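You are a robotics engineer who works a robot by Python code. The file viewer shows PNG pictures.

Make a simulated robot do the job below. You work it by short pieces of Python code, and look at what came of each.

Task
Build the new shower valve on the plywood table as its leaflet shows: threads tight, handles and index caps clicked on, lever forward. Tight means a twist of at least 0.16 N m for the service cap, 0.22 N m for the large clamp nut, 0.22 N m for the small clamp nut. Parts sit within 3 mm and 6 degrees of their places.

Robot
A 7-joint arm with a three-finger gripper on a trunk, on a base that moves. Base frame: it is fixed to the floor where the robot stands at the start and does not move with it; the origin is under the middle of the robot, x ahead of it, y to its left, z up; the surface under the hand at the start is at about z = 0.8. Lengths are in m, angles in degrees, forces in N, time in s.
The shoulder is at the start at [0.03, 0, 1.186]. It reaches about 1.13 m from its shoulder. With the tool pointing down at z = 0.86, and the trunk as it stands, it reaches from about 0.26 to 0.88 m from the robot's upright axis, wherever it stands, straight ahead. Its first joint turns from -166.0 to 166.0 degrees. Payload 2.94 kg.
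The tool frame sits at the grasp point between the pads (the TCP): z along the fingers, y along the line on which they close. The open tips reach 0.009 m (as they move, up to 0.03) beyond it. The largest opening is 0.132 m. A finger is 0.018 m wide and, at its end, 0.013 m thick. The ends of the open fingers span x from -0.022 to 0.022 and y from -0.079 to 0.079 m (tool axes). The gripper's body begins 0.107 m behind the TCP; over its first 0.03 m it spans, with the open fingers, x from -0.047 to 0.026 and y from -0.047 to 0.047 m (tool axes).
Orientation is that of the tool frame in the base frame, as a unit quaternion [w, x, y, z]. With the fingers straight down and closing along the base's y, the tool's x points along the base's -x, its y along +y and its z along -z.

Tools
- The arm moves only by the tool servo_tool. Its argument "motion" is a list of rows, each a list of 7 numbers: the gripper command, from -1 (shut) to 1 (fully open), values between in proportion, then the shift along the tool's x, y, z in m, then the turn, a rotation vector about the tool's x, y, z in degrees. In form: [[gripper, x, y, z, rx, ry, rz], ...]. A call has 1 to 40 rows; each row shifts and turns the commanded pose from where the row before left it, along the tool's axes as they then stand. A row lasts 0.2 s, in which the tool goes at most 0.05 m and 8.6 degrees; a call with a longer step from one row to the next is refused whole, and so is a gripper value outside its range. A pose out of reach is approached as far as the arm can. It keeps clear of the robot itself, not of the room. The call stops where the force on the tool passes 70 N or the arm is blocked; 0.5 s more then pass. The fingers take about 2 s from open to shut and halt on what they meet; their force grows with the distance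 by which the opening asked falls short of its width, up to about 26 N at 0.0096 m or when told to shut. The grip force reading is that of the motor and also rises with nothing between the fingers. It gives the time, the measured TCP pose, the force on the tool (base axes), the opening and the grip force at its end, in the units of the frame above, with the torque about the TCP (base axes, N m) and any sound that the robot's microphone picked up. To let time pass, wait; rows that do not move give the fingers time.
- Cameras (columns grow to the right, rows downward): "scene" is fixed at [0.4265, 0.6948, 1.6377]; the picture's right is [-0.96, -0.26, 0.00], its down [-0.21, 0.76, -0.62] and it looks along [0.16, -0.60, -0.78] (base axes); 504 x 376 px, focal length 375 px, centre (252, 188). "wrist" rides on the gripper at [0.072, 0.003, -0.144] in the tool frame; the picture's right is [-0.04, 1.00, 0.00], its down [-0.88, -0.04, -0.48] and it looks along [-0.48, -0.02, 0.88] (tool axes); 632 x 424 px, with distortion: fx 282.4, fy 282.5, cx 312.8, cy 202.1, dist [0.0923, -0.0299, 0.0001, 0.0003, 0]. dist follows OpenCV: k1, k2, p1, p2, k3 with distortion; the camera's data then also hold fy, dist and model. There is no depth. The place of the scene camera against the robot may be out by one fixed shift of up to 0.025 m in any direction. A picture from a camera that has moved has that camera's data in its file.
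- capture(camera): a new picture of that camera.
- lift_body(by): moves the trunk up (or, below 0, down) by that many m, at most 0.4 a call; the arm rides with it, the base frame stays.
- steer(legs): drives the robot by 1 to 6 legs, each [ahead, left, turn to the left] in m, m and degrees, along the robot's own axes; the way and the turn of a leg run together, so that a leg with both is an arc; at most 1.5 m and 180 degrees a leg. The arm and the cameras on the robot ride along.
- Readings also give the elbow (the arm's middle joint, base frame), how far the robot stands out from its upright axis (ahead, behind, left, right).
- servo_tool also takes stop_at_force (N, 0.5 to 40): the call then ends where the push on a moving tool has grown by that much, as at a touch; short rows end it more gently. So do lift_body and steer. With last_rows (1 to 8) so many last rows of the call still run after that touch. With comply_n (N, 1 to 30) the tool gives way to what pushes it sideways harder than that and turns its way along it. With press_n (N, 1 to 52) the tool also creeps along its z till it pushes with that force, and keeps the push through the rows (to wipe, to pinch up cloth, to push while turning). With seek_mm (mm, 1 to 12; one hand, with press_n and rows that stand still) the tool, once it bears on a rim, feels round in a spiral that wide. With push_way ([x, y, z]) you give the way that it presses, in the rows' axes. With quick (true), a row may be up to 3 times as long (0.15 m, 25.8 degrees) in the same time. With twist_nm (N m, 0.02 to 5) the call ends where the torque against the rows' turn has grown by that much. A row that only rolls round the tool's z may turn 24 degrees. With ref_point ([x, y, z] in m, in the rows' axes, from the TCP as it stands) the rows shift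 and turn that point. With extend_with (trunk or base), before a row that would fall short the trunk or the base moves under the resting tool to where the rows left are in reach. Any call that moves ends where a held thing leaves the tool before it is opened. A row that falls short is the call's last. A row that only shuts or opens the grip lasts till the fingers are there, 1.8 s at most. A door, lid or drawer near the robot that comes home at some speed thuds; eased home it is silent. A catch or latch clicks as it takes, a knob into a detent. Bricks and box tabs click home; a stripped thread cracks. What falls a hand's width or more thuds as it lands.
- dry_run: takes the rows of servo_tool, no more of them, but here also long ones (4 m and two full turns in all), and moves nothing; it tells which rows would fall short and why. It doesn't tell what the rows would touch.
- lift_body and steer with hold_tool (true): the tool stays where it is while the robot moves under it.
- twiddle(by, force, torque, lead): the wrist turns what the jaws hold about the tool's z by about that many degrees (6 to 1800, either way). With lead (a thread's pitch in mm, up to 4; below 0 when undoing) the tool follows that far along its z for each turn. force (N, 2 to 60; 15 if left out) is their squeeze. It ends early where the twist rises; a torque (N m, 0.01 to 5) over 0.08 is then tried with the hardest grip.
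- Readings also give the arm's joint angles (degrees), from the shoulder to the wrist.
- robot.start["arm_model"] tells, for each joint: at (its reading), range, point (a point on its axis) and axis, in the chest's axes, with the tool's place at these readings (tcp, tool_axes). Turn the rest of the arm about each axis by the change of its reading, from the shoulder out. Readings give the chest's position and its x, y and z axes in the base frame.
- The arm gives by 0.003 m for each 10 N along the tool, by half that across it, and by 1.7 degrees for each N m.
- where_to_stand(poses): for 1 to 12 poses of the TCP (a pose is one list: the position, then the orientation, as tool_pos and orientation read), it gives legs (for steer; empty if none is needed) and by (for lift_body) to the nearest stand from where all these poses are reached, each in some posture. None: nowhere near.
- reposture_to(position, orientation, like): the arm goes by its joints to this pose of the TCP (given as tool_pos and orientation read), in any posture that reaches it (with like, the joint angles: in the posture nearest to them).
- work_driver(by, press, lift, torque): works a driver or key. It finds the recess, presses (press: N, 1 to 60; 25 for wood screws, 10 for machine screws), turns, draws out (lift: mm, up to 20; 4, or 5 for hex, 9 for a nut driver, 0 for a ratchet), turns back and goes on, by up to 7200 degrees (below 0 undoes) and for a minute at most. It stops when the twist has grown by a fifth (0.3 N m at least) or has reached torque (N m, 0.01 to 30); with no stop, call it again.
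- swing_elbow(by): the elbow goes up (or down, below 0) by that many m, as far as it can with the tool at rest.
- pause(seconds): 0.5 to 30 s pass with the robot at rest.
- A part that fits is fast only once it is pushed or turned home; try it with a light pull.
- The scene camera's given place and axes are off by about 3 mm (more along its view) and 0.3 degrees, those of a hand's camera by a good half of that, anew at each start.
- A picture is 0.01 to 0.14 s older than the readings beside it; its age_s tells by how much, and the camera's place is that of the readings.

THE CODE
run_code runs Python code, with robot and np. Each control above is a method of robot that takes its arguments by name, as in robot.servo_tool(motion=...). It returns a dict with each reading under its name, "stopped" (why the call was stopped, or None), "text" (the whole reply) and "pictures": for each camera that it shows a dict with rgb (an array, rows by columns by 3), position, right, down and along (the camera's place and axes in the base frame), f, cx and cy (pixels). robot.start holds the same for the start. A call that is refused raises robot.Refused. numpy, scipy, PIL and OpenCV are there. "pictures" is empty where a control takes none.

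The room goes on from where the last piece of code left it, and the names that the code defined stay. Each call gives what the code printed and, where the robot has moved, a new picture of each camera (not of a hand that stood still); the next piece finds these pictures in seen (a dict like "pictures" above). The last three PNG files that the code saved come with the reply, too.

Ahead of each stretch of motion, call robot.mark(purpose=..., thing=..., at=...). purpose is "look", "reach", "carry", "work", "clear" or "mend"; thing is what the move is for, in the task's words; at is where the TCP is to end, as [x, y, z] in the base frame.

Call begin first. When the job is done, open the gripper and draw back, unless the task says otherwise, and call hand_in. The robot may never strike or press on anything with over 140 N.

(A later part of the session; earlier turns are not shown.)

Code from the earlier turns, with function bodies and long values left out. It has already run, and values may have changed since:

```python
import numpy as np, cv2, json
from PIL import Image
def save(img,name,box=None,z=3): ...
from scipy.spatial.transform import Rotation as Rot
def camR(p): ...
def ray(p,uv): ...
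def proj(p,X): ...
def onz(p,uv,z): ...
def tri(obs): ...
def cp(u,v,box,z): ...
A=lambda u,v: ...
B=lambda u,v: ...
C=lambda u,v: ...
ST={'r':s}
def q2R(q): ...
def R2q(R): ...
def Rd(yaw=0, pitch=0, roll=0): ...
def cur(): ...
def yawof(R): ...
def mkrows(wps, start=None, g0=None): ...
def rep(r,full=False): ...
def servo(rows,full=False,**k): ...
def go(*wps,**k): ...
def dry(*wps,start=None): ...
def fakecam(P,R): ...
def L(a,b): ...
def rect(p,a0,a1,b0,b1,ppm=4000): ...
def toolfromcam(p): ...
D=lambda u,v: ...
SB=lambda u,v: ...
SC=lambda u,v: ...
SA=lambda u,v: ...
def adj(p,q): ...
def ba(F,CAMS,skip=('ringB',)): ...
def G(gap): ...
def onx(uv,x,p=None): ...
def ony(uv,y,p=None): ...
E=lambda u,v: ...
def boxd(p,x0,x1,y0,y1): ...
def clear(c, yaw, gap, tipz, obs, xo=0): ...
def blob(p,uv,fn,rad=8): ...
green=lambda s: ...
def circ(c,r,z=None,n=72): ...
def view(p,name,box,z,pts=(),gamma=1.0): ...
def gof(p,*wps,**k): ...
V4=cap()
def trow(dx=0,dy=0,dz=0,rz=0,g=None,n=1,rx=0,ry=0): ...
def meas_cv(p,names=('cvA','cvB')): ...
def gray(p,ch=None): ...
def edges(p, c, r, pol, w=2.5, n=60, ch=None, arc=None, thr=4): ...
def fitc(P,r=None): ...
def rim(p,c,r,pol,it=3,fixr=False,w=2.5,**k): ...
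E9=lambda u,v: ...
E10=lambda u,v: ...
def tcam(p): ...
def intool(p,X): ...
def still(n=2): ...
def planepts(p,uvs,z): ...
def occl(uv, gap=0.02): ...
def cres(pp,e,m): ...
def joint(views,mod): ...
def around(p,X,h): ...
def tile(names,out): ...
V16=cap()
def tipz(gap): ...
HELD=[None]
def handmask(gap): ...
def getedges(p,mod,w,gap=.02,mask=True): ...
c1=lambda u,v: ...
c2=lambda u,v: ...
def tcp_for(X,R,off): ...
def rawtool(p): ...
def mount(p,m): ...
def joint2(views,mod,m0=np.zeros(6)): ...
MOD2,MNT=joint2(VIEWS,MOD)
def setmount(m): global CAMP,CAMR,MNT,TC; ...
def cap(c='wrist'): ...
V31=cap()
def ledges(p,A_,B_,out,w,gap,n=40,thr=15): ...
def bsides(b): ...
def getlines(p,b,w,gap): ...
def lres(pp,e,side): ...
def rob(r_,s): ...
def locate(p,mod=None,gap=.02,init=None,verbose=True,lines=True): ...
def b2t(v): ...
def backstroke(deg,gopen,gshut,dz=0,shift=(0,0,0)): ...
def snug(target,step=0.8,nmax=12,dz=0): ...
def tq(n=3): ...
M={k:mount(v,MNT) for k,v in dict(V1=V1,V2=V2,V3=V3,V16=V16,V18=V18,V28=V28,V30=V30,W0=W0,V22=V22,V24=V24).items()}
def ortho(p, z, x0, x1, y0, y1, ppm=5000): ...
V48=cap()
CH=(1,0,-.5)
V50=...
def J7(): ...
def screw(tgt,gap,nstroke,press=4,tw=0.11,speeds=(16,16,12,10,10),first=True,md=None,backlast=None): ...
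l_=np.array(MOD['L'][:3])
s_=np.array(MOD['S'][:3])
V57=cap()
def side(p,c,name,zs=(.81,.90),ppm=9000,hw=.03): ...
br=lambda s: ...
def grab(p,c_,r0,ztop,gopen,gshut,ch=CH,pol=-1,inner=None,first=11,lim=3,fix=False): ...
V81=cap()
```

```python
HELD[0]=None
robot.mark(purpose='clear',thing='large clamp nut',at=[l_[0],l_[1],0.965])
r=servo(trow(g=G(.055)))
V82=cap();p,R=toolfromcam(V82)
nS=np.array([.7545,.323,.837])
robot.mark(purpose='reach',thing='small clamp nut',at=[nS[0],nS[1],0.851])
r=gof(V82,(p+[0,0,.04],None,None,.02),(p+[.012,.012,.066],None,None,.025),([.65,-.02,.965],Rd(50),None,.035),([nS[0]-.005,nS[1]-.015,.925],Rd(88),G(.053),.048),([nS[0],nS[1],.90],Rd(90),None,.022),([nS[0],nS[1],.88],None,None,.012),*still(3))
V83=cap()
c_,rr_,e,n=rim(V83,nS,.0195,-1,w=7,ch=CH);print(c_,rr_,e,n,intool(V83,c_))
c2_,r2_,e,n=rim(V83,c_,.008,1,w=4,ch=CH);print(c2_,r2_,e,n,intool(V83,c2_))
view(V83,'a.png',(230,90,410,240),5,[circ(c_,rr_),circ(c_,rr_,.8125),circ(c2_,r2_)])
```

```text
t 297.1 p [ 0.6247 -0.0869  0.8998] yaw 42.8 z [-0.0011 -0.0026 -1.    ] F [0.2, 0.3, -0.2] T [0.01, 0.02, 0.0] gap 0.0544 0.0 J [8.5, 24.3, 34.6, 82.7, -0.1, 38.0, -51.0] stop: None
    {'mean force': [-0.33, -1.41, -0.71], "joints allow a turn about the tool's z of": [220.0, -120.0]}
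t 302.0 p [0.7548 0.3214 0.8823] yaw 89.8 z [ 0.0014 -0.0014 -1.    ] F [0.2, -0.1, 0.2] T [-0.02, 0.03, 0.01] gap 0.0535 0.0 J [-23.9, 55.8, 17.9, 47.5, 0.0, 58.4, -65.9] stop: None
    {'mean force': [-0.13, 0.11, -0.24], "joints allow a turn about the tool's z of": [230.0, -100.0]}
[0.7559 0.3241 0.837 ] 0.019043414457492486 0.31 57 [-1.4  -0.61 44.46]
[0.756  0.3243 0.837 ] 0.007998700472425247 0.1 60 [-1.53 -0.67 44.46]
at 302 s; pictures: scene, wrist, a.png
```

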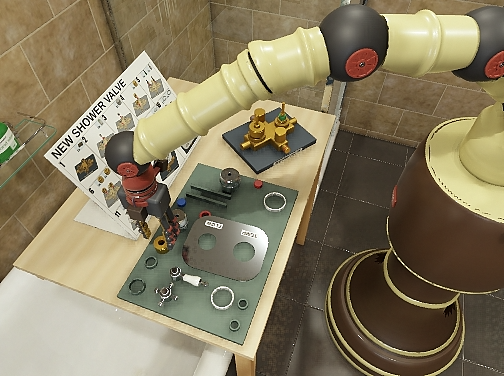

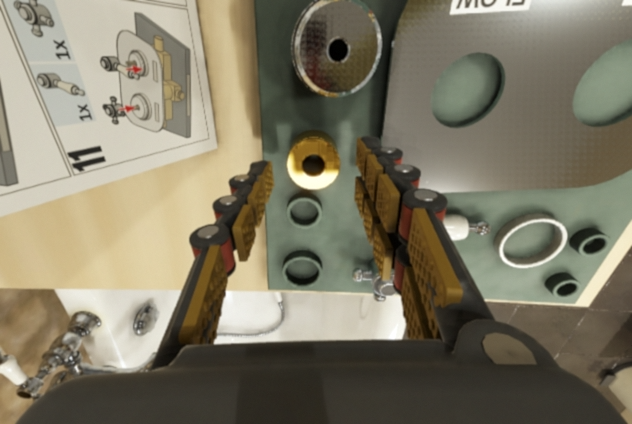

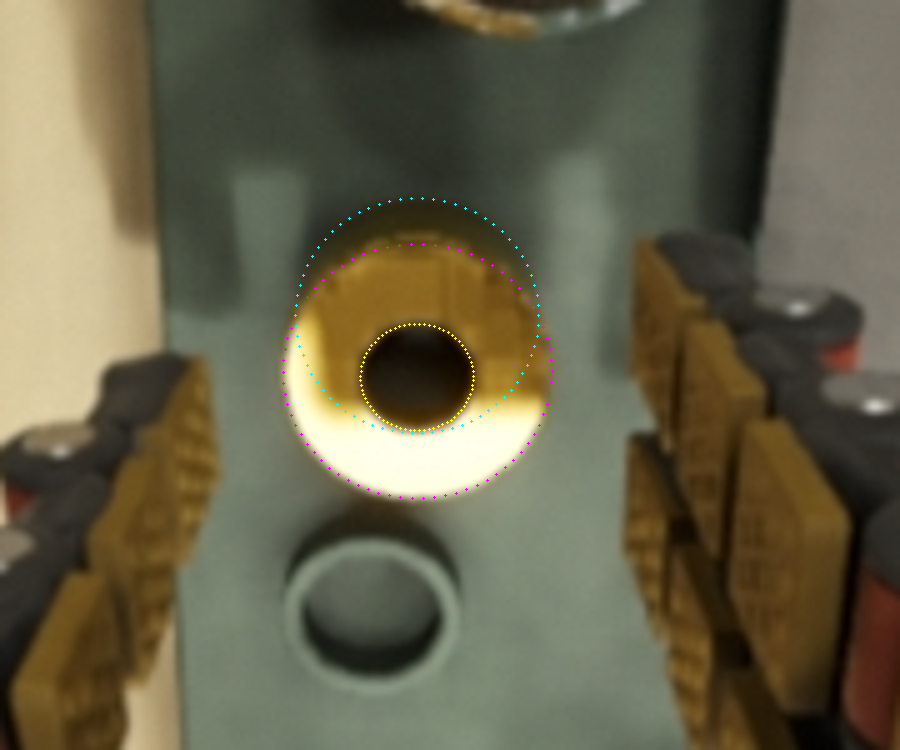

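```python
V84,c_=grab(V83,c2_,.008,14,.053,.023,pol=1)
view(V84,'a.png',(240,110,395,245),5,[circ(c_,.019),circ(c_,.019,.8125),circ(c_,.008)],gamma=.8)
```

```text
t 303.8 p [0.7557 0.3233 0.8497] yaw 89.8 z [ 0.0014 -0.0014 -1.    ] F [0.0, 0.2, -0.1] T [-0.03, -0.03, 0.01] gap 0.0535 0.0 J [-23.9, 58.3, 18.3, 46.4, 0.0, 56.6, -65.9] stop: None
    {'mean force': [0.24, 0.42, 0.27], "joints allow a turn about the tool's z of": [230.0, -100.0]}
[0.7557 0.3239 0.837 ] 0.007533340776159301 0.52 60 [-0.31 -0.85 12.48]
t 305.6 p [0.756  0.3228 0.8487] yaw 89.8 z [-0.0057  0.0028 -1.    ] F [-0.1, 0.7, -0.1] T [-0.04, 0.02, -0.02] gap 0.0371 25.6 J [-23.8, 58.6, 18.2, 46.2, 0.4, 56.7, -66.2] stop: None
    {'mean force': [0.18, -0.06, 0.37], "joints allow a turn about the tool's z of": [230.0, -100.0]}
[0.7563 0.3246 0.837 ] 0.007554849175631475 0.54 60 [-0.36  0.05 12.07]
at 306 s; pictures: scene, wrist, a.png
```

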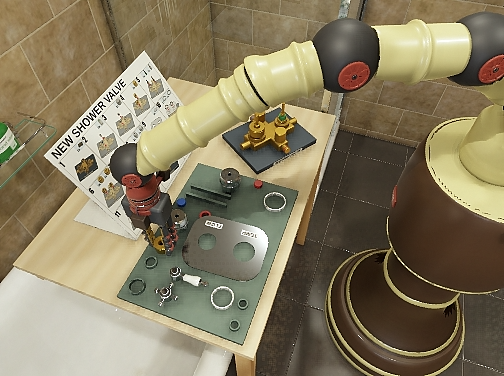

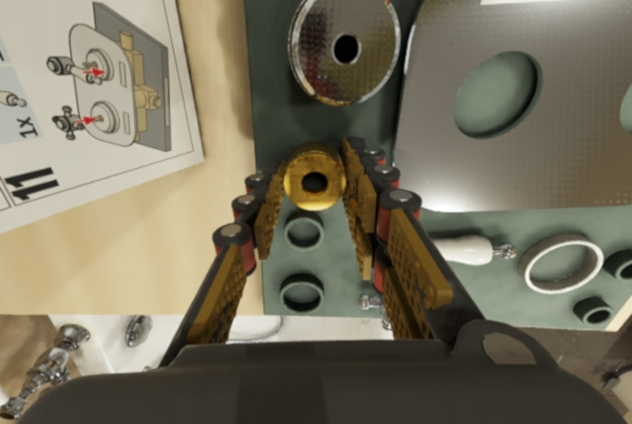

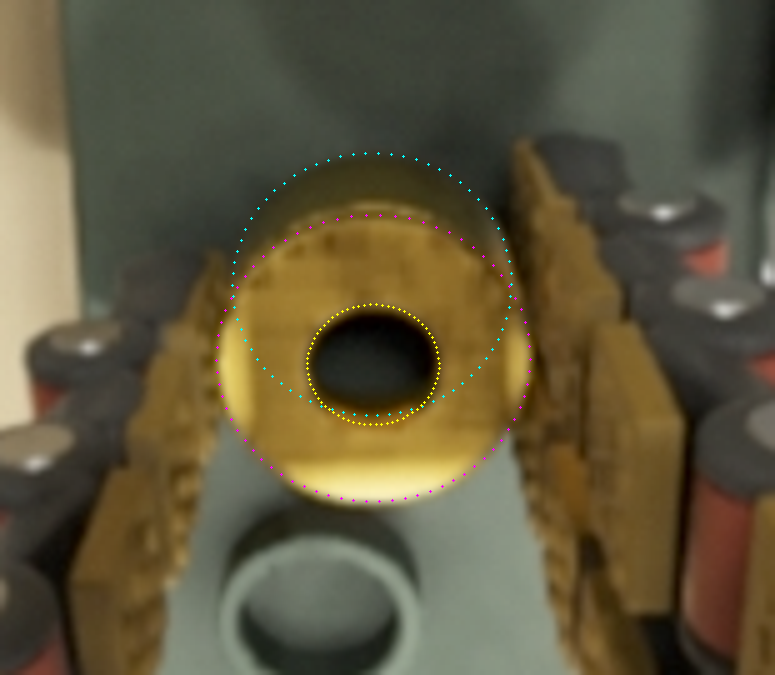

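```python
HELD[0]=(.019,.0123,.0365);off=np.array([-.6,0,36.5]);Rb=Rd(145);H=tcp_for([s_[0],s_[1],.938],Rb,off)
robot.mark(purpose='carry',thing='small clamp nut',at=[s_[0],s_[1],0.903])
p,R=toolfromcam(V84)
r=gof(V84,(p+[0,0,.035],None,None,.018),(p+[-.012,-.025,.09],Rd(94),None,.03),([.62,.02,.982],Rd(125),None,.047),(H+[.008,.035,.008],Rd(142),None,.04),(H+[0,0,.006],Rb,None,.02),(H,None,None,.01),*still(3))
V85=cap();P85,_=locate(V85,{},gap=.037);d=intool(P85,s_);print(d)
c_,rr_,e,n=rim(tcam(V85),[-.0006,0,.0123],.008,1,ch=CH);print(c_*1000,rr_,e,n)
if np.hypot(d[0],d[1])<5 and not r['stopped']:
    r=servo(trow((d[0]-off[0])*.85,(d[1]-off[1])*.85,8,n=1)+trow(0,0,d[2]-8-41.5,n=6)+trow(n=2),stop_at_force=4)
    V86=cap();P86,_=locate(V86,{},gap=.037);d=intool(P86,s_);print(d)
    T,R=toolfromcam(P86)
    view(P86,'b.png',(240,110,395,245),6,[circ(s_,.007,.889),circ(s_,.0043,.929),T+R.apply(circ(off/1000,.019,.0123)),T+R.apply(circ(off/1000,.019))],gamma=.8)
```

```text
t 307.4 p [0.7379 0.281  0.939 ] yaw 96.0 z [-0.0012 -0.0043 -1.    ] F [0.1, 1.4, -1.4] T [-0.08, 0.02, -0.05] gap 0.0231 0.0 J [-21.5, 45.0, 20.7, 56.3, -0.2, 57.5, -74.5] stop: stopped in row 7: the held thing left the tool; the commanded pose is now the measured one
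    {"joints allow a turn about the tool's z of": [240.0, -90.0], 'stopped in row 7': 'the held thing left the tool; the commanded pose is now the measured one'}
numpy/_core/fromnumeric.py:3860: RuntimeWarning: Mean of empty slice.
  return _methods._mean(a, axis=axis, dtype=dtype,
numpy/_core/_methods.py:144: RuntimeWarning: invalid value encountered in scalar divide
  ret = ret.dtype.type(ret / rcount)
loc [0. 0. 0. 0. 0. 0.] {} rms nan
[422.24 223.72  67.18]
Traceback (most recent call last):
  File "code96", line 7, in <module>
    c_,rr_,e,n=rim(tcam(V85),[-.0006,0,.0123],.008,1,ch=CH);print(c_*1000,rr_,e,n)
               ~~~^^^^^^^^^^^^^^^^^^^^^^^^^^^^^^^^^^^^^^^^^
  File "code21", line 28, in rim
    e=edges(p,c,r,pol,w=w if i==0 else 1.8,**k);xy,r,err=fitc(onzv(p,e,c[2]),r if fixr else None);c[:2]=xy
                                                              ~~~~^^^^^^^^^^
  File "code23", line 4, in planepts
    x=cv2.undistortPoints(np.array(uvs,float).reshape(-1,1,2),K,np.array(p['dist'],float)).reshape(-1,2)
      ~~~~~~~~~~~~~~~~~~~^^^^^^^^^^^^^^^^^^^^^^^^^^^^^^^^^^^^^^^^^^^^^^^^^^^^^^^^^^^^^^^^^
cv2.error: OpenCV(4.12.0) /io/opencv/modules/calib3d/src/undistort.dispatch.cpp:347: error: (-215:Assertion failed) CV_IS_MAT(_src) && CV_IS_MAT(_dst) && (_src->rows == 1 || _src->cols == 1) && (_dst->rows == 1 || _dst->cols == 1) && _src->cols + _src->rows - 1 == _dst->rows + _dst->cols - 1 && (CV_MAT_TYPE(_src->type) == CV_32FC2 || CV_MAT_TYPE(_src->type) == CV_64FC2) && (CV_MAT_TYPE(_dst->type) == CV_32FC2 || CV_MAT_TYPE(_dst->type) == CV_64FC2) in function 'cvUndistortPointsInternal'
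at 307 s; pictures: scene, wrist
```

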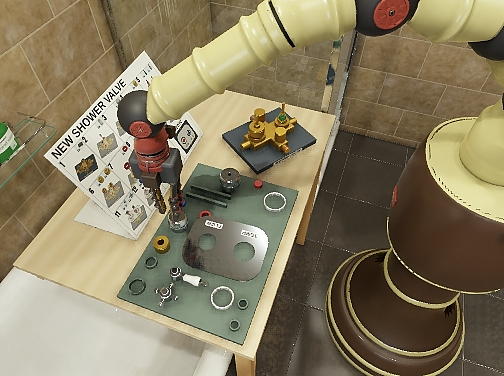

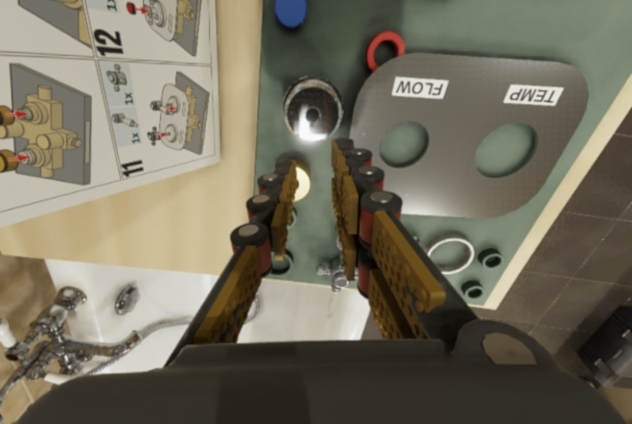

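```python
HELD[0]=None
V85=cap();nS=np.array([.756,.3245,.837])
robot.mark(purpose='mend',thing='small clamp nut',at=[nS[0],nS[1],0.851])
r=gof(V85,([nS[0]-.003,nS[1]-.006,.91],Rd(91),G(.053),.02),([nS[0],nS[1],.88],Rd(90),None,.012),*still(3))
V86=cap()
c_,rr_,e,n=rim(V86,nS,.019,-1,w=8,ch=CH);print(c_,rr_,e,n,intool(V86,c_))
c2_,r2_,e,n=rim(V86,c_,.008,1,w=4,ch=CH);print(c2_,r2_,e,n,intool(V86,c2_))
view(V86,'a.png',(230,90,410,240),5,[circ(c_,rr_),circ(c_,rr_,.8125),circ(c2_,r2_)])
Image.fromarray(np.hstack([side(p,nS,'',(.79,.86),7000) for p in(V48,V50,V16,mount(V4,MNT))])).save('b.png')
```

```text
t 309.4 p [0.7539 0.3214 0.8847] yaw 89.9 z [ 0.  0. -1.] F [-0.9, 0.9, -0.2] T [-0.02, 0.0, 0.0] gap 0.0527 0.0 J [-23.8, 55.1, 18.2, 48.1, 0.2, 58.2, -66.2] stop: None
    {'mean force': [0.05, 0.06, -0.39], "joints allow a turn about the tool's z of": [230.0, -100.0]}
[0.7579 0.3247 0.837 ] 0.0189198583204461 0.29 56 [-2.58 -3.71 47.69]
[0.7579 0.3247 0.837 ] 0.008053465330768348 0.08 60 [-2.62 -3.64 47.69]
at 309 s; pictures: scene, wrist, a.png, b.png
```

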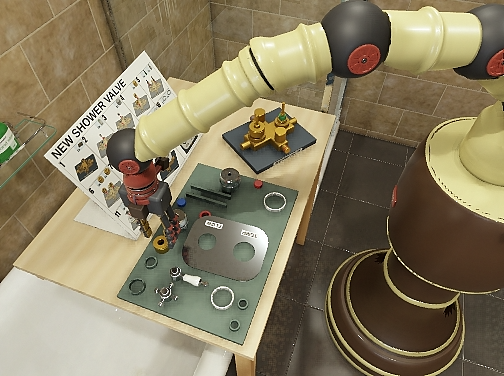

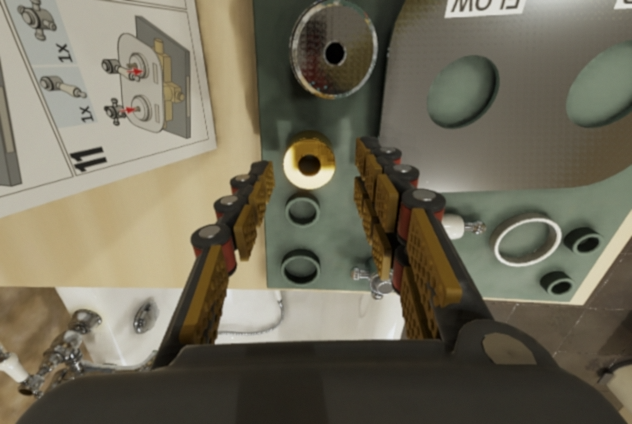

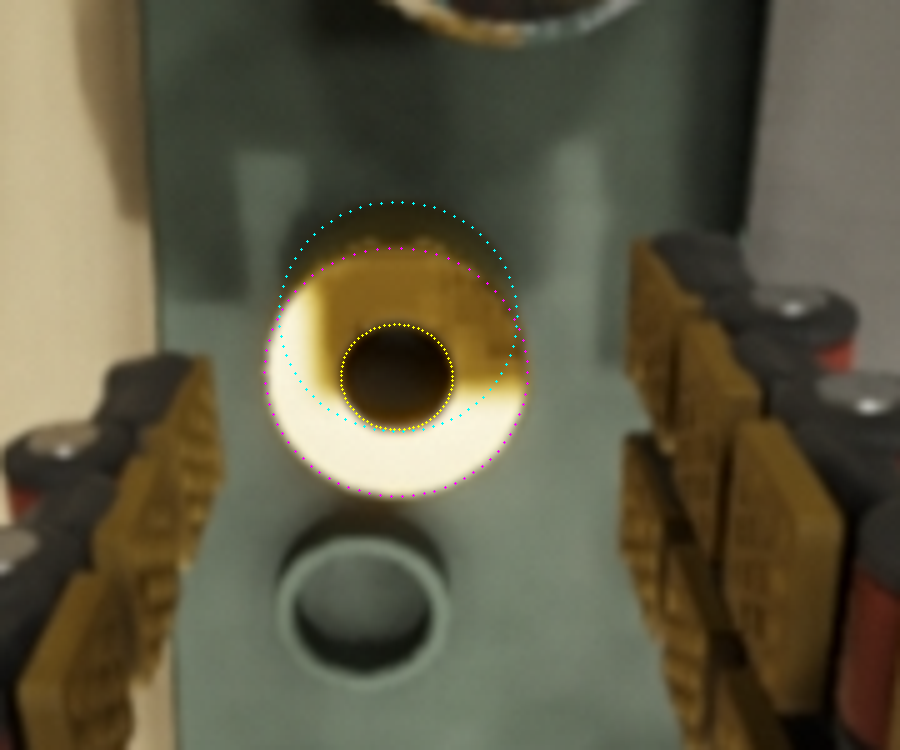

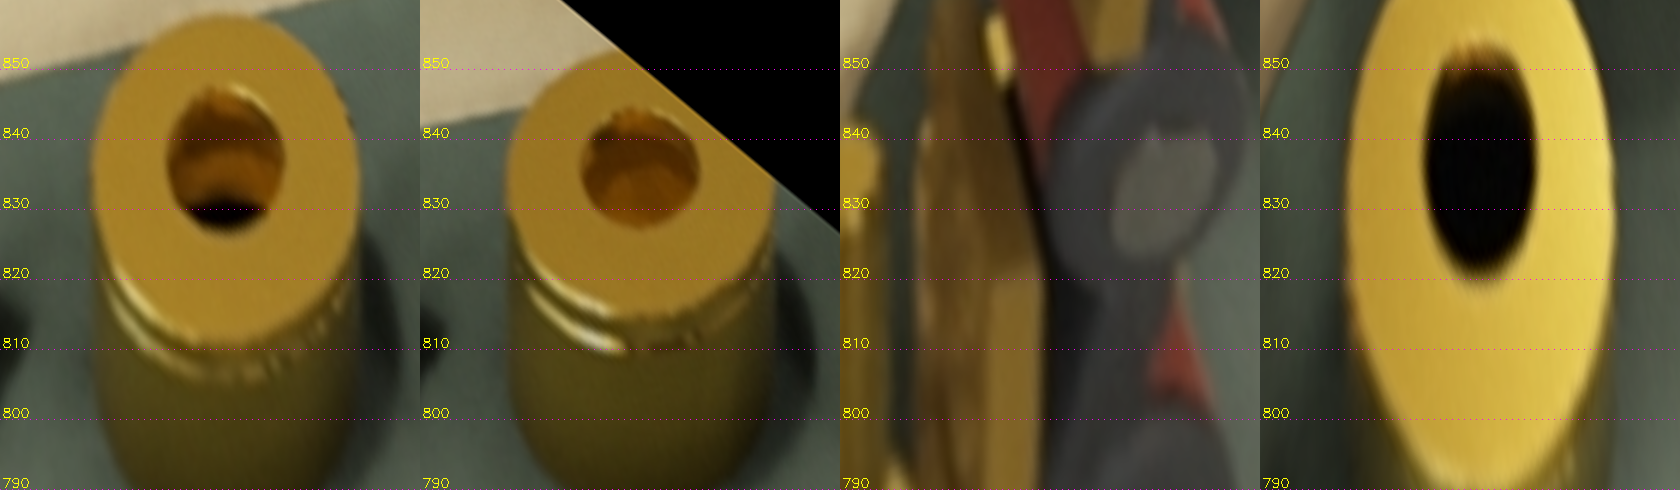

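```python
V87,c_=grab(V86,c2_,.008,14,.053,.028,pol=1,first=13)
if ST['r']['grasp_force']>10:
    d0=intool(V87,c_)
    robot.mark(purpose='carry',thing='small clamp nut',at=[s_[0],s_[1],0.903])
    r=servo(trow(0,0,-15,n=3)+trow(n=1))
    V88=cap();c2_,rr_,e,n=rim(tcam(V88),d0/1000,.019,-1,ch=CH);print(c2_*1000,rr_,e,n)
    view(tcam(V88),'a.png',(240,110,395,245),5,[circ(c2_,.019),circ(c2_,.019,c2_[2]+.0243),circ(c2_,.008)],gamma=.8)
```

```text
t 311.3 p [0.7573 0.3237 0.85  ] yaw 89.9 z [ 0.  0. -1.] F [0.4, -0.2, 0.3] T [0.0, 0.02, -0.03] gap 0.0527 0.0 J [-23.9, 58.6, 18.1, 46.1, 0.2, 56.8, -66.1] stop: None
    {'mean force': [0.18, -0.08, -0.46], "joints allow a turn about the tool's z of": [230.0, -100.0]}
[0.757  0.3236 0.837 ] 0.0076859466090175264 0.6 60 [ 0.95 -0.39 12.49]
t 313.1 p [0.7568 0.3218 0.8505] yaw 89.9 z [ 0.0042  0.0014 -1.    ] F [0.9, -0.2, 0.0] T [0.0, 0.02, -0.01] gap 0.0374 22.7 J [-23.9, 58.3, 18.3, 46.4, 0.0, 56.2, -66.0] stop: None
    {'mean force': [0.64, 0.21, -0.13], "joints allow a turn about the tool's z of": [230.0, -100.0]}
[0.7577 0.3242 0.837 ] 0.007562778668781723 0.55 60 [-0.61 -0.11 13.82]
t 314.2 p [0.7577 0.3227 0.8648] yaw 89.9 z [ 0.0042  0.0014 -1.    ] F [-0.2, -0.9, -0.9] T [-0.03, 0.05, -0.02] gap 0.0374 22.8 J [-23.9, 57.0, 18.2, 47.0, 0.0, 57.0, -66.1] stop: None
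    {"joints allow a turn about the tool's z of": [230.0, -100.0]}
[-0.9177 -0.0598 13.82  ] 0.019065316754635114 0.32 58
at 314 s; pictures: scene, wrist, a.png
```

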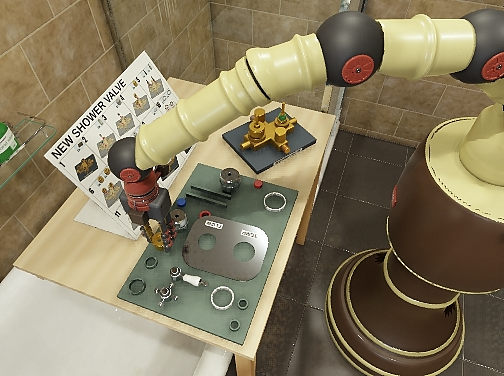

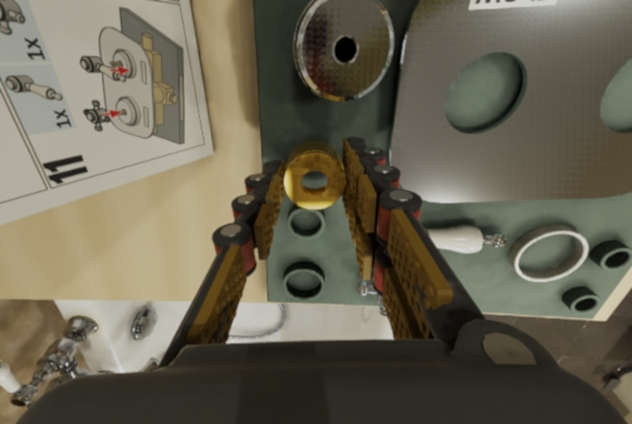

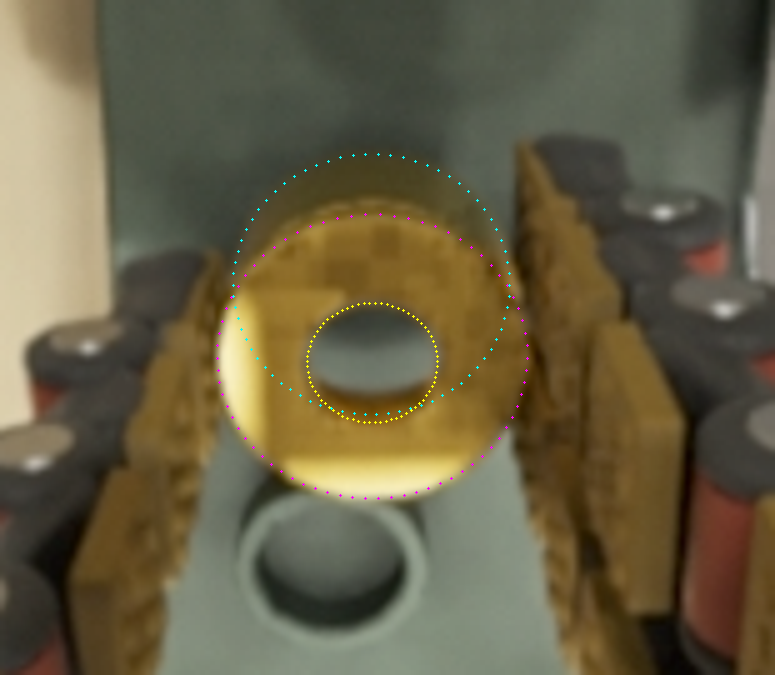

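```python
HELD[0]=(.019,.0133,.0375);off=np.array([-.7,-.1,37.5]);Rb=Rd(145);H=tcp_for([s_[0],s_[1],.938],Rb,off)
p,R=toolfromcam(V88)
r=gof(V88,(p+[0,0,.025],None,None,.013),(p+[-.012,-.025,.075],Rd(94),None,.025),([.62,.02,.982],Rd(125),None,.04),(H+[.008,.035,.008],Rd(142),None,.035),(H+[0,0,.006],Rb,None,.02),(H,None,None,.01),*still(3))
if not r['stopped']:
    V89=cap();P89,_=locate(V89,{},gap=.037);d=intool(P89,s_);print(d)
    c_,rr_,e,n=rim(tcam(V89),[-.0006,0,.0133],.019,-1,ch=CH);print(c_*1000,rr_,e,n)
    if np.hypot(d[0],d[1])<5:
        r=servo(trow((d[0]-off[0])*.85,(d[1]-off[1])*.85,8,n=1)+trow(0,0,d[2]-8-42,n=6)+trow(n=2),stop_at_force=4)
        V90=cap();P90,_=locate(V90,{},gap=.037);d=intool(P90,s_);print(d)
        T,R=toolfromcam(P90)
        view(P90,'b.png',(240,110,395,245),6,[circ(s_,.007,.889),circ(s_,.0043,.929),T+R.apply(circ(off/1000,.019,.0133)),T+R.apply(circ(off/1000,.019))],gamma=.8)
```

```text
t 319.7 p [ 0.5637 -0.1639  0.9761] yaw 144.8 z [-0.0114  0.0036 -0.9999] F [1.0, -0.7, -1.2] T [0.0, -0.03, -0.03] gap 0.0374 22.7 J [17.2, 13.8, 33.5, 90.2, 0.0, 42.9, -162.0] stop: None
    {'mean force': [0.05, 0.13, -1.15], "joints allow a turn about the tool's z of": [330.0, -10.0]}
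loc [-0.75 -1.54  0.09 -0.03  0.05 -0.01] {0: 37, 1: 22, 2: 9, 3: 8} rms 0.14
[  0.59  -1.44 103.11]
[-0.6818 -0.0866 13.3   ] 0.01866535911399773 0.34 59
t 322.8 p [ 0.5656 -0.1624  0.9137] yaw 144.8 z [-0.0133  0.0042 -0.9999] F [0.8, 0.7, -0.7] T [0.01, 0.01, 0.01] gap 0.0374 23.0 J [17.0, 18.5, 36.2, 88.7, 0.0, 37.0, -161.9] stop: None
    {'mean force': [0.42, -0.07, -1.17], "joints allow a turn about the tool's z of": [330.0, -10.0]}
loc [-0.51 -0.03  0.28  0.03  0.01  0.06] {0: 25, 1: 20, 2: 20} rms 0.14
[-0.91  0.86 41.7 ]
at 323 s; pictures: scene, wrist, b.png
```

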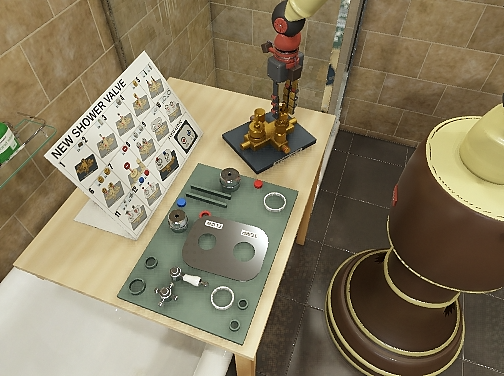

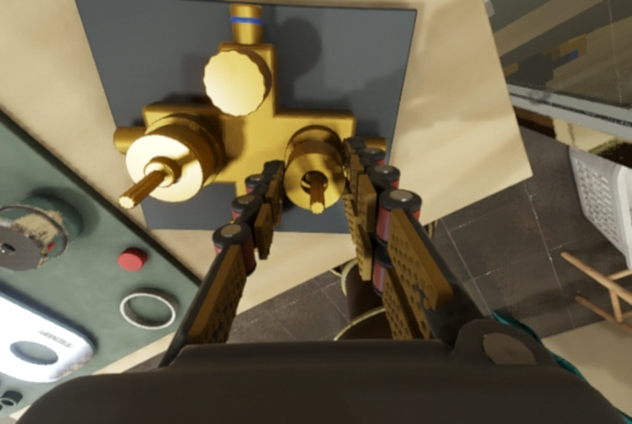

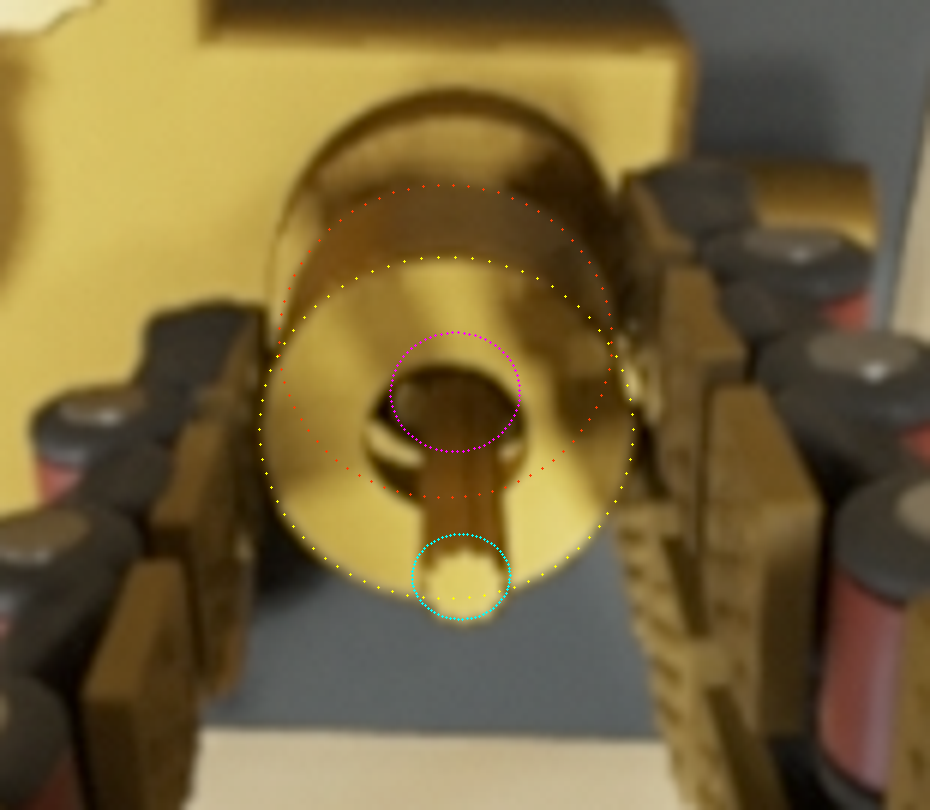

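```python
T,R=toolfromcam(P90);Rt=Rd(yawof(R));Rt=R*Rot.from_rotvec((R.inv()*Rt).as_rotvec()*.75)
H=tcp_for([s_[0],s_[1],(T+R.apply(off/1000))[2]-.001],Rt,off)
r=servo(mkrows([(H,Rt,None)],start=(T,R))+trow(n=2),stop_at_force=4)
V91=cap();P91,_=locate(V91,{},gap=.037);d=intool(P91,s_);print(d)
e=d-off
if np.hypot(e[0],e[1])<2 and not r['stopped']:
    r=servo(trow(e[0]*.7,e[1]*.7,1)+trow(0,0,16,n=7),stop_at_force=5)
    V92=cap();P92,_=locate(V92,{},gap=.037);print(intool(P92,s_),toolfromcam(P92)[0])
```

```text
t 323.6 p [ 0.564  -0.1636  0.9132] yaw 144.8 z [-0.0025 -0.0013 -1.    ] F [-0.1, 0.2, -0.8] T [-0.03, 0.01, -0.02] gap 0.0374 22.8 J [17.0, 18.1, 36.5, 89.2, -0.2, 35.9, -161.7] stop: None
    {'mean force': [-0.15, -0.01, -0.96], "joints allow a turn about the tool's z of": [330.0, -10.0]}
loc [-0.16 -0.95 -0.21 -0.04  0.02 -0.01] {0: 24, 1: 19, 2: 20, 3: 6} rms 0.11
[-1.11 -0.32 40.9 ]
t 325.4 p [ 0.5634 -0.1622  0.9046] yaw 144.9 z [-0.0019  0.0006 -1.    ] F [1.2, 2.2, 0.1] T [0.07, -0.06, 0.02] gap 0.0374 23.1 J [17.1, 18.7, 37.0, 89.1, 0.0, 35.0, -161.9] stop: stopped in row 7: the force on the tool changed by as much as was asked; the commanded pose now lies on the row's line, as far along as the tool got
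    {"joints allow a turn about the tool's z of": [330.0, -10.0], 'stopped in row 7': "the force on the tool changed by as much as was asked; the commanded pose now lies on the row's line, as far along as the tool got"}
loc [-0.51  0.76 -0.13  0.02  0.04 -0.03] {0: 25, 1: 20, 2: 20} rms 0.13
[ 0.19 -0.11 31.72] [ 0.5616 -0.162   0.9046]
at 325 s; pictures: scene, wrist
```

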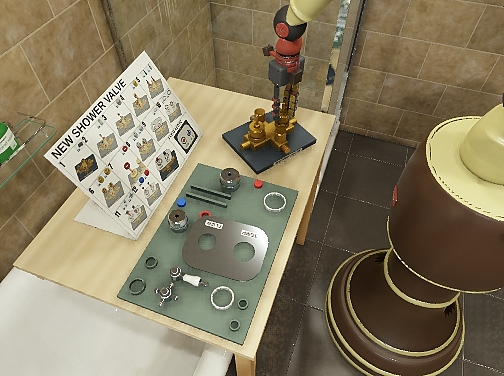

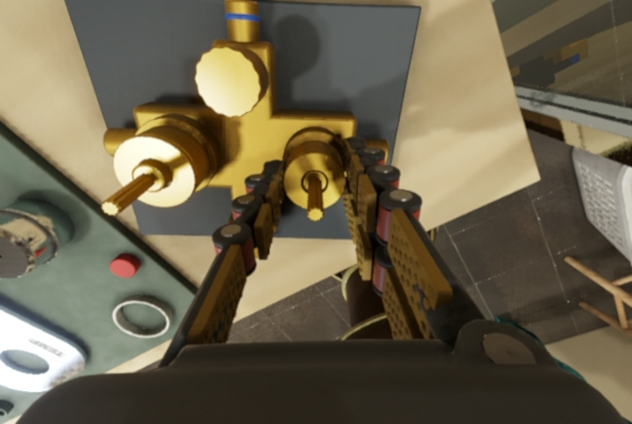

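```python
robot.mark(purpose='work',thing='small clamp nut',at=[s_[0],s_[1],0.899])
r=screw(s_,.0375,4,tw=0.15,speeds=(14,14,12,10))
```

```text
t 330.6 p [ 0.5624 -0.1623  0.9027] yaw 177.9 z [-0.002 -0.002 -1.   ] F [0.1, 0.7, 1.9] T [-0.01, -0.02, 0.06] gap 0.0374 23.0 J [17.1, 18.9, 37.0, 89.1, 0.1, 34.7, 164.7] stop: None
    {"joints allow a turn about the tool's z of": [0.0, -330.0]}
   stroke 0 total 327 [ 0.28 -0.17 30.19] z 0.9031 [-0.1 -0.3  0.4  0.   0.   0.1]
t 336.0 p [ 0.564  -0.1625  0.9025] yaw 146.0 z [ 0.0019 -0.0006 -1.    ] F [0.6, 0.5, 0.3] T [0.0, -0.02, 0.03] gap 0.0376 26.0 J [17.1, 19.0, 37.0, 89.0, 0.0, 34.7, -163.2] stop: None
    {'mean force': [0.23, 0.35, -0.07], "joints allow a turn about the tool's z of": [330.0, -10.0]}
t 341.3 p [ 0.564  -0.1625  0.8994] yaw 177.8 z [ 0.002  0.002 -1.   ] F [0.5, 3.0, 1.3] T [-0.03, -0.04, 0.0] gap 0.0376 25.6 J [17.1, 19.1, 37.1, 89.0, 0.3, 34.6, 164.9] stop: None
    {"joints allow a turn about the tool's z of": [0.0, -330.0]}
   stroke 1 total 655 [-0.56 -0.05 28.3 ] z 0.9012 [-0.4  0.3 -0.4  0.   0.   0.1]
t 346.9 p [ 0.5637 -0.1635  0.8997] yaw 145.7 z [ 0.0044  0.0007 -1.    ] F [0.7, -1.5, -0.4] T [-0.01, -0.02, 0.08] gap 0.0376 25.8 J [17.1, 19.1, 37.1, 89.1, 0.3, 34.2, -163.1] stop: None
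    {'mean force': [0.03, -0.65, 0.01], "joints allow a turn about the tool's z of": [330.0, -10.0]}
t 353.0 p [ 0.5638 -0.1623  0.8986] yaw 177.7 z [ 0.     0.002 -1.   ] F [-0.4, -0.2, 2.6] T [-0.02, -0.06, -0.03] gap 0.0376 25.9 J [17.0, 19.5, 37.0, 88.9, 0.1, 34.5, 165.3] stop: None
    {"joints allow a turn about the tool's z of": [0.0, -330.0]}
   stroke 2 total 983 [-0.66 -0.13 25.77] z 0.8986 [ 0.1 -0.1  0.8  0.   0.1  0.1]
t 358.1 p [ 0.5621 -0.1619  0.898 ] yaw 146.0 z [ 0.0031  0.0032 -1.    ] F [-0.1, -0.3, -0.4] T [0.02, 0.0, 0.06] gap 0.0376 25.7 J [17.2, 19.3, 37.1, 89.2, 0.4, 34.1, -163.4] stop: None
    {'mean force': [0.13, -0.11, -0.21], "joints allow a turn about the tool's z of": [330.0, -10.0]}
t 361.1 p [ 0.5628 -0.1621  0.8971] yaw 39.3 z [-0.0024 -0.0051 -1.    ] F [0.8, -0.2, -0.2] T [-0.05, -0.05, -0.08] gap 0.0369 25.9 J [17.0, 19.2, 37.1, 89.2, -0.4, 34.1, -55.8] stop: stopped in row 13: the torque grew by the amount asked; the commanded pose is now the measured one
    {"joints allow a turn about the tool's z of": [220.0, -110.0], 'stopped in row 13': 'the torque grew by the amount asked; the commanded pose is now the measured one'}
   stroke 3 total 1091 [-0.    0.13 25.29] z 0.8982 [ 0.3  0.3  0.3  0.  -0.   0. ]
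at 361 s; pictures: scene, wrist
```

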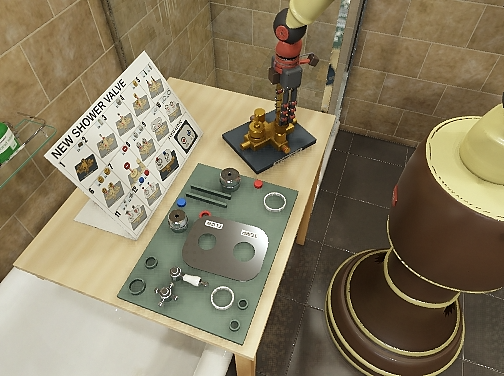

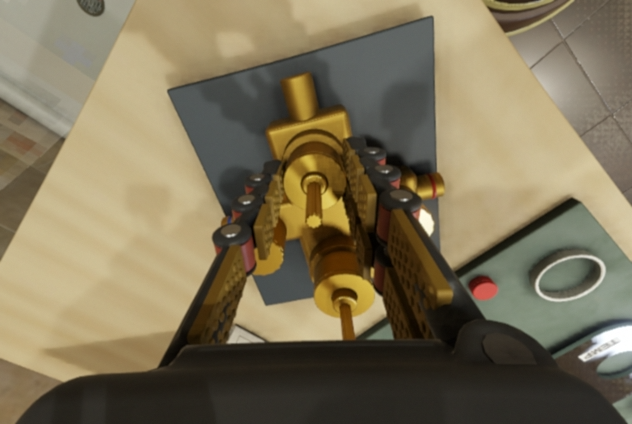

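```python
r=servo(trow(rz=6,n=4)+trow(n=1),twist_nm=0.44);tq(2)
```

```text
t 362.9 p [ 0.5624 -0.1623  0.8971] yaw 33.7 z [-0.0027 -0.005  -1.    ] F [0.6, -1.1, 0.6] T [-0.01, -0.01, 0.19] gap 0.0369 25.9 J [16.9, 19.3, 37.1, 89.2, -0.5, 34.2, -50.2] stop: None
    {"joints allow a turn about the tool's z of": [220.0, -120.0]}
[0.17, 0.16] 0.165
at 364 s; pictures: scene, wrist
```

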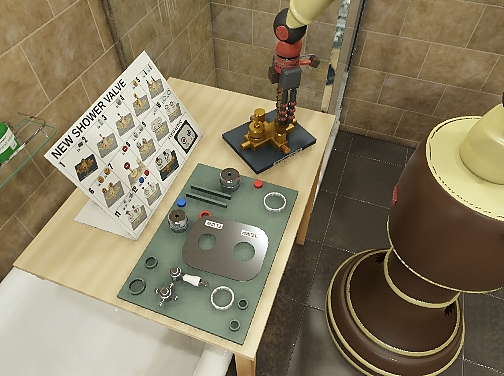

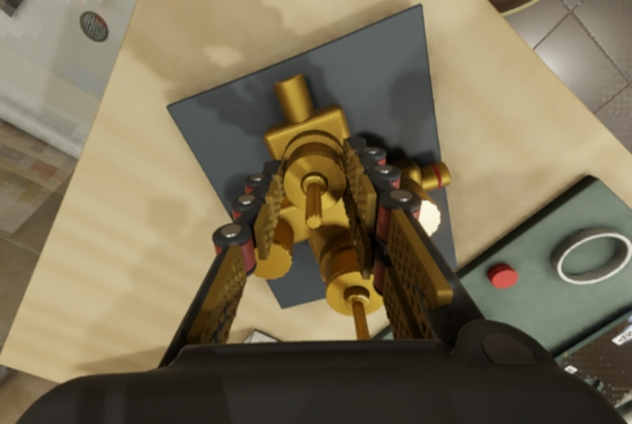

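```python
r=snug(0.30,step=3.0,nmax=9);tq(2)
```

```text
0 J7 -47.5 yaw 31.1 [-0.08, -0.05, 0.31] [1.2, -1.1, -0.4] []
[0.28, 0.18] 0.23
at 365 s; pictures: scene, wrist
```

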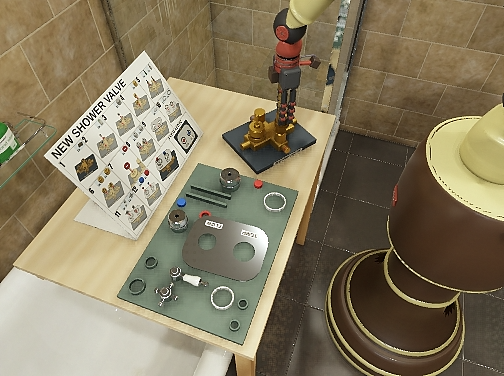

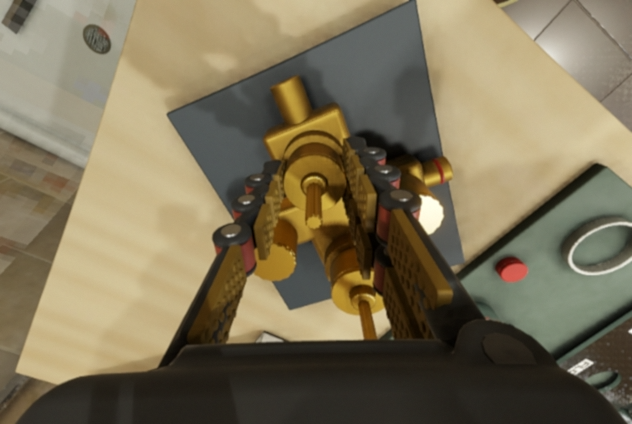

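```python
r=snug(0.0,step=2.2,nmax=1);tq(1)
V93=cap();P93,_=locate(V93,{},gap=.037)
```

```text
0 J7 -45.5 yaw 28.7 [0.08, 0.04, 0.19] [1.5, -1.2, 0.7] []
[0.21] 0.21
loc [ 0.69 -0.06 -0.04  0.01 -0.03  0.02] {0: 9, 2: 29, 3: 20} rms 0.11
at 366 s; pictures: scene, wrist
```

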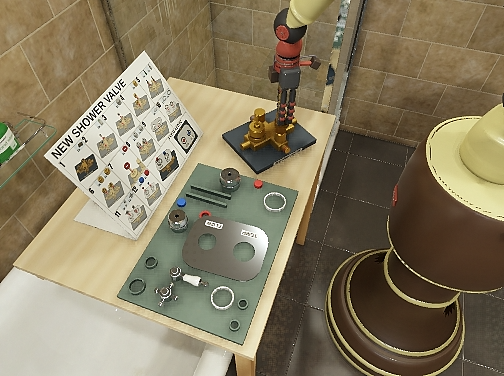

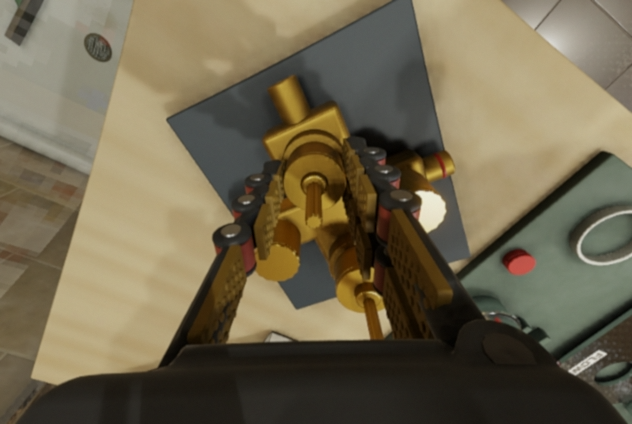

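```python
j=J7();r=servo(trow(rz=24,n=20),twist_nm=0.12);print(J7()-j)
```

```text
t 366.4 p [ 0.5622 -0.1635  0.8993] yaw 27.7 z [ 0.0005 -0.0019 -1.    ] F [0.3, -0.6, -0.9] T [-0.05, -0.02, -0.19] gap 0.0369 25.4 J [17.0, 19.2, 37.1, 89.2, -0.2, 34.2, -44.4] stop: stopped in row 2: the torque grew by the amount asked; the commanded pose is now the measured one
    {"joints allow a turn about the tool's z of": [210.0, -120.0], 'stopped in row 2': 'the torque grew by the amount asked; the commanded pose is now the measured one'}
1.1000000000000014
at 366 s; pictures: scene, wrist
```

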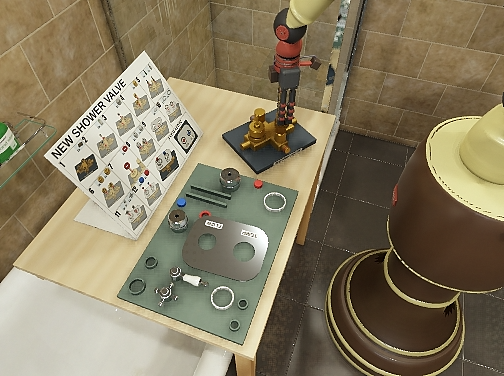

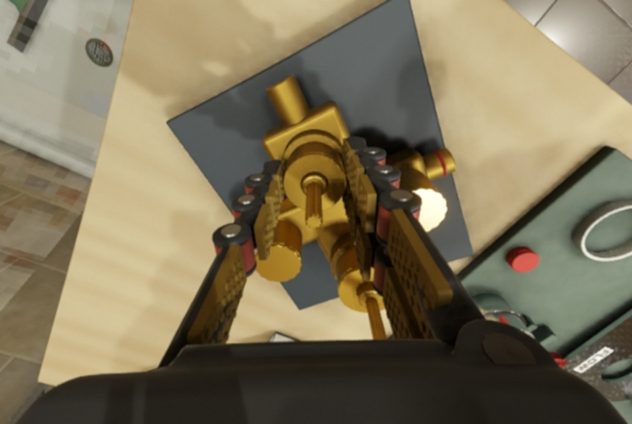

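```python
r=snug(0.0,step=2.5,nmax=1)
```

```text
0 J7 -43.0 yaw 26.2 [-0.06, -0.03, 0.38] [0.5, -2.0, 0.3] []
at 367 s; pictures: scene, wrist
```

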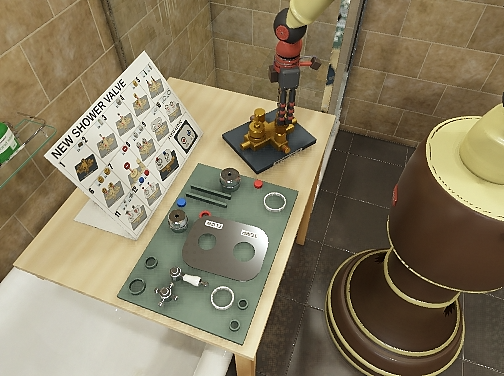

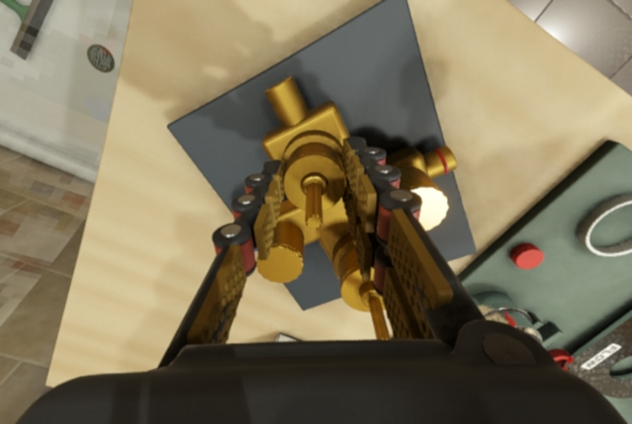

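```python
HELD[0]=None
robot.mark(purpose='clear',thing='small clamp nut',at=[s_[0],s_[1],0.965])
r=servo(trow(g=G(.047)))
V94=cap()
Image.fromarray(np.hstack([ortho(p,.8215,.63,.73,.175,.26,6500) for p in(M['V22'],V85,M['V1'])])).save('a.png')
Image.fromarray(np.hstack([ortho(p,.821,.48,.73,.19,.38,3700) for p in(V85,M['W0'])])).save('b.png')
view(V31,'/tmp/t/0.bmp',(550,225,632,315),8);view(M['V16'],'/tmp/t/1.bmp',(105,240,195,330),8)
tile(['/tmp/t/0.bmp','/tmp/t/1.bmp'],'c.png')
```

```text
t 367.8 p [ 0.5627 -0.163   0.8968] yaw 25.8 z [-0.0058 -0.0013 -1.    ] F [0.0, 0.0, -0.2] T [0.0, 0.01, -0.02] gap 0.047 0.0 J [17.0, 19.5, 37.0, 88.9, -0.3, 34.4, -42.5] stop: None
    {'mean force': [0.24, -0.65, -0.51], "joints allow a turn about the tool's z of": [210.0, -130.0]}
Traceback (most recent call last):
  File "code107", line 7, in <module>
    Image.fromarray(np.hstack([ortho(p,.821,.48,.73,.19,.38,3700) for p in(V85,M['W0'])])).save('b.png')
                               ~~~~~^^^^^^^^^^^^^^^^^^^^^^^^^^^^^
  File "code62", line 10, in ortho
    v=int((x1-x)*ppm);im[v,::4]=(255,0,255);cv2.putText(im,'%d'%round(x*1000),(2,v-2),0,.45,(255,255,0),1)
                      ~~^^^^^^^
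IndexError: index 925 is out of bounds for axis 0 with size 925
at 368 s; pictures: scene, wrist, a.png
```

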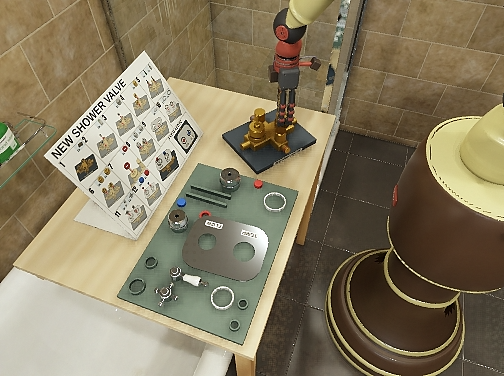

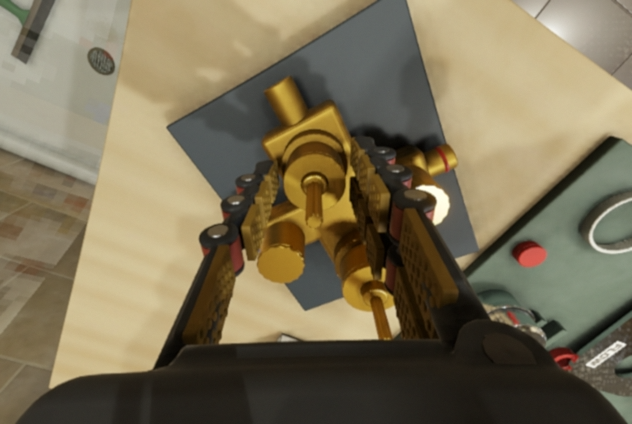

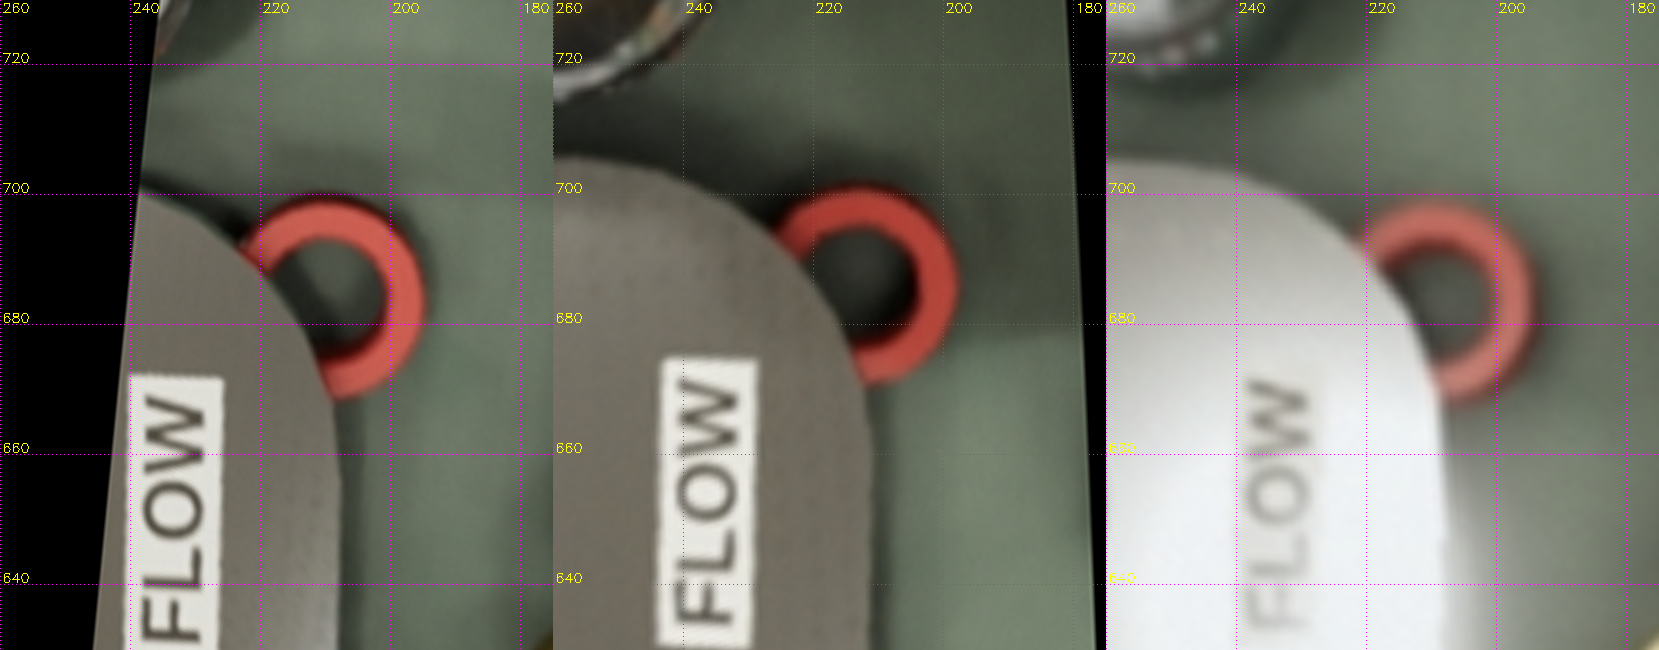

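```python
Image.fromarray(np.hstack([ortho(p,.821,.481,.73,.19,.381,3700) for p in(V85,M['W0'])])).save('b.png')
view(V31,'/tmp/t/0.bmp',(550,225,632,315),7);view(M['V16'],'/tmp/t/1.bmp',(105,240,195,330),7);view(V57,'/tmp/t/2.bmp',(140,240,230,330),7)
tile(['/tmp/t/0.bmp','/tmp/t/1.bmp','/tmp/t/2.bmp'],'c.png')
view(M['V30'],'a.png',(0,40,220,350),4)
```

```text
at 368 s; pictures: b.png, c.png, a.png
```

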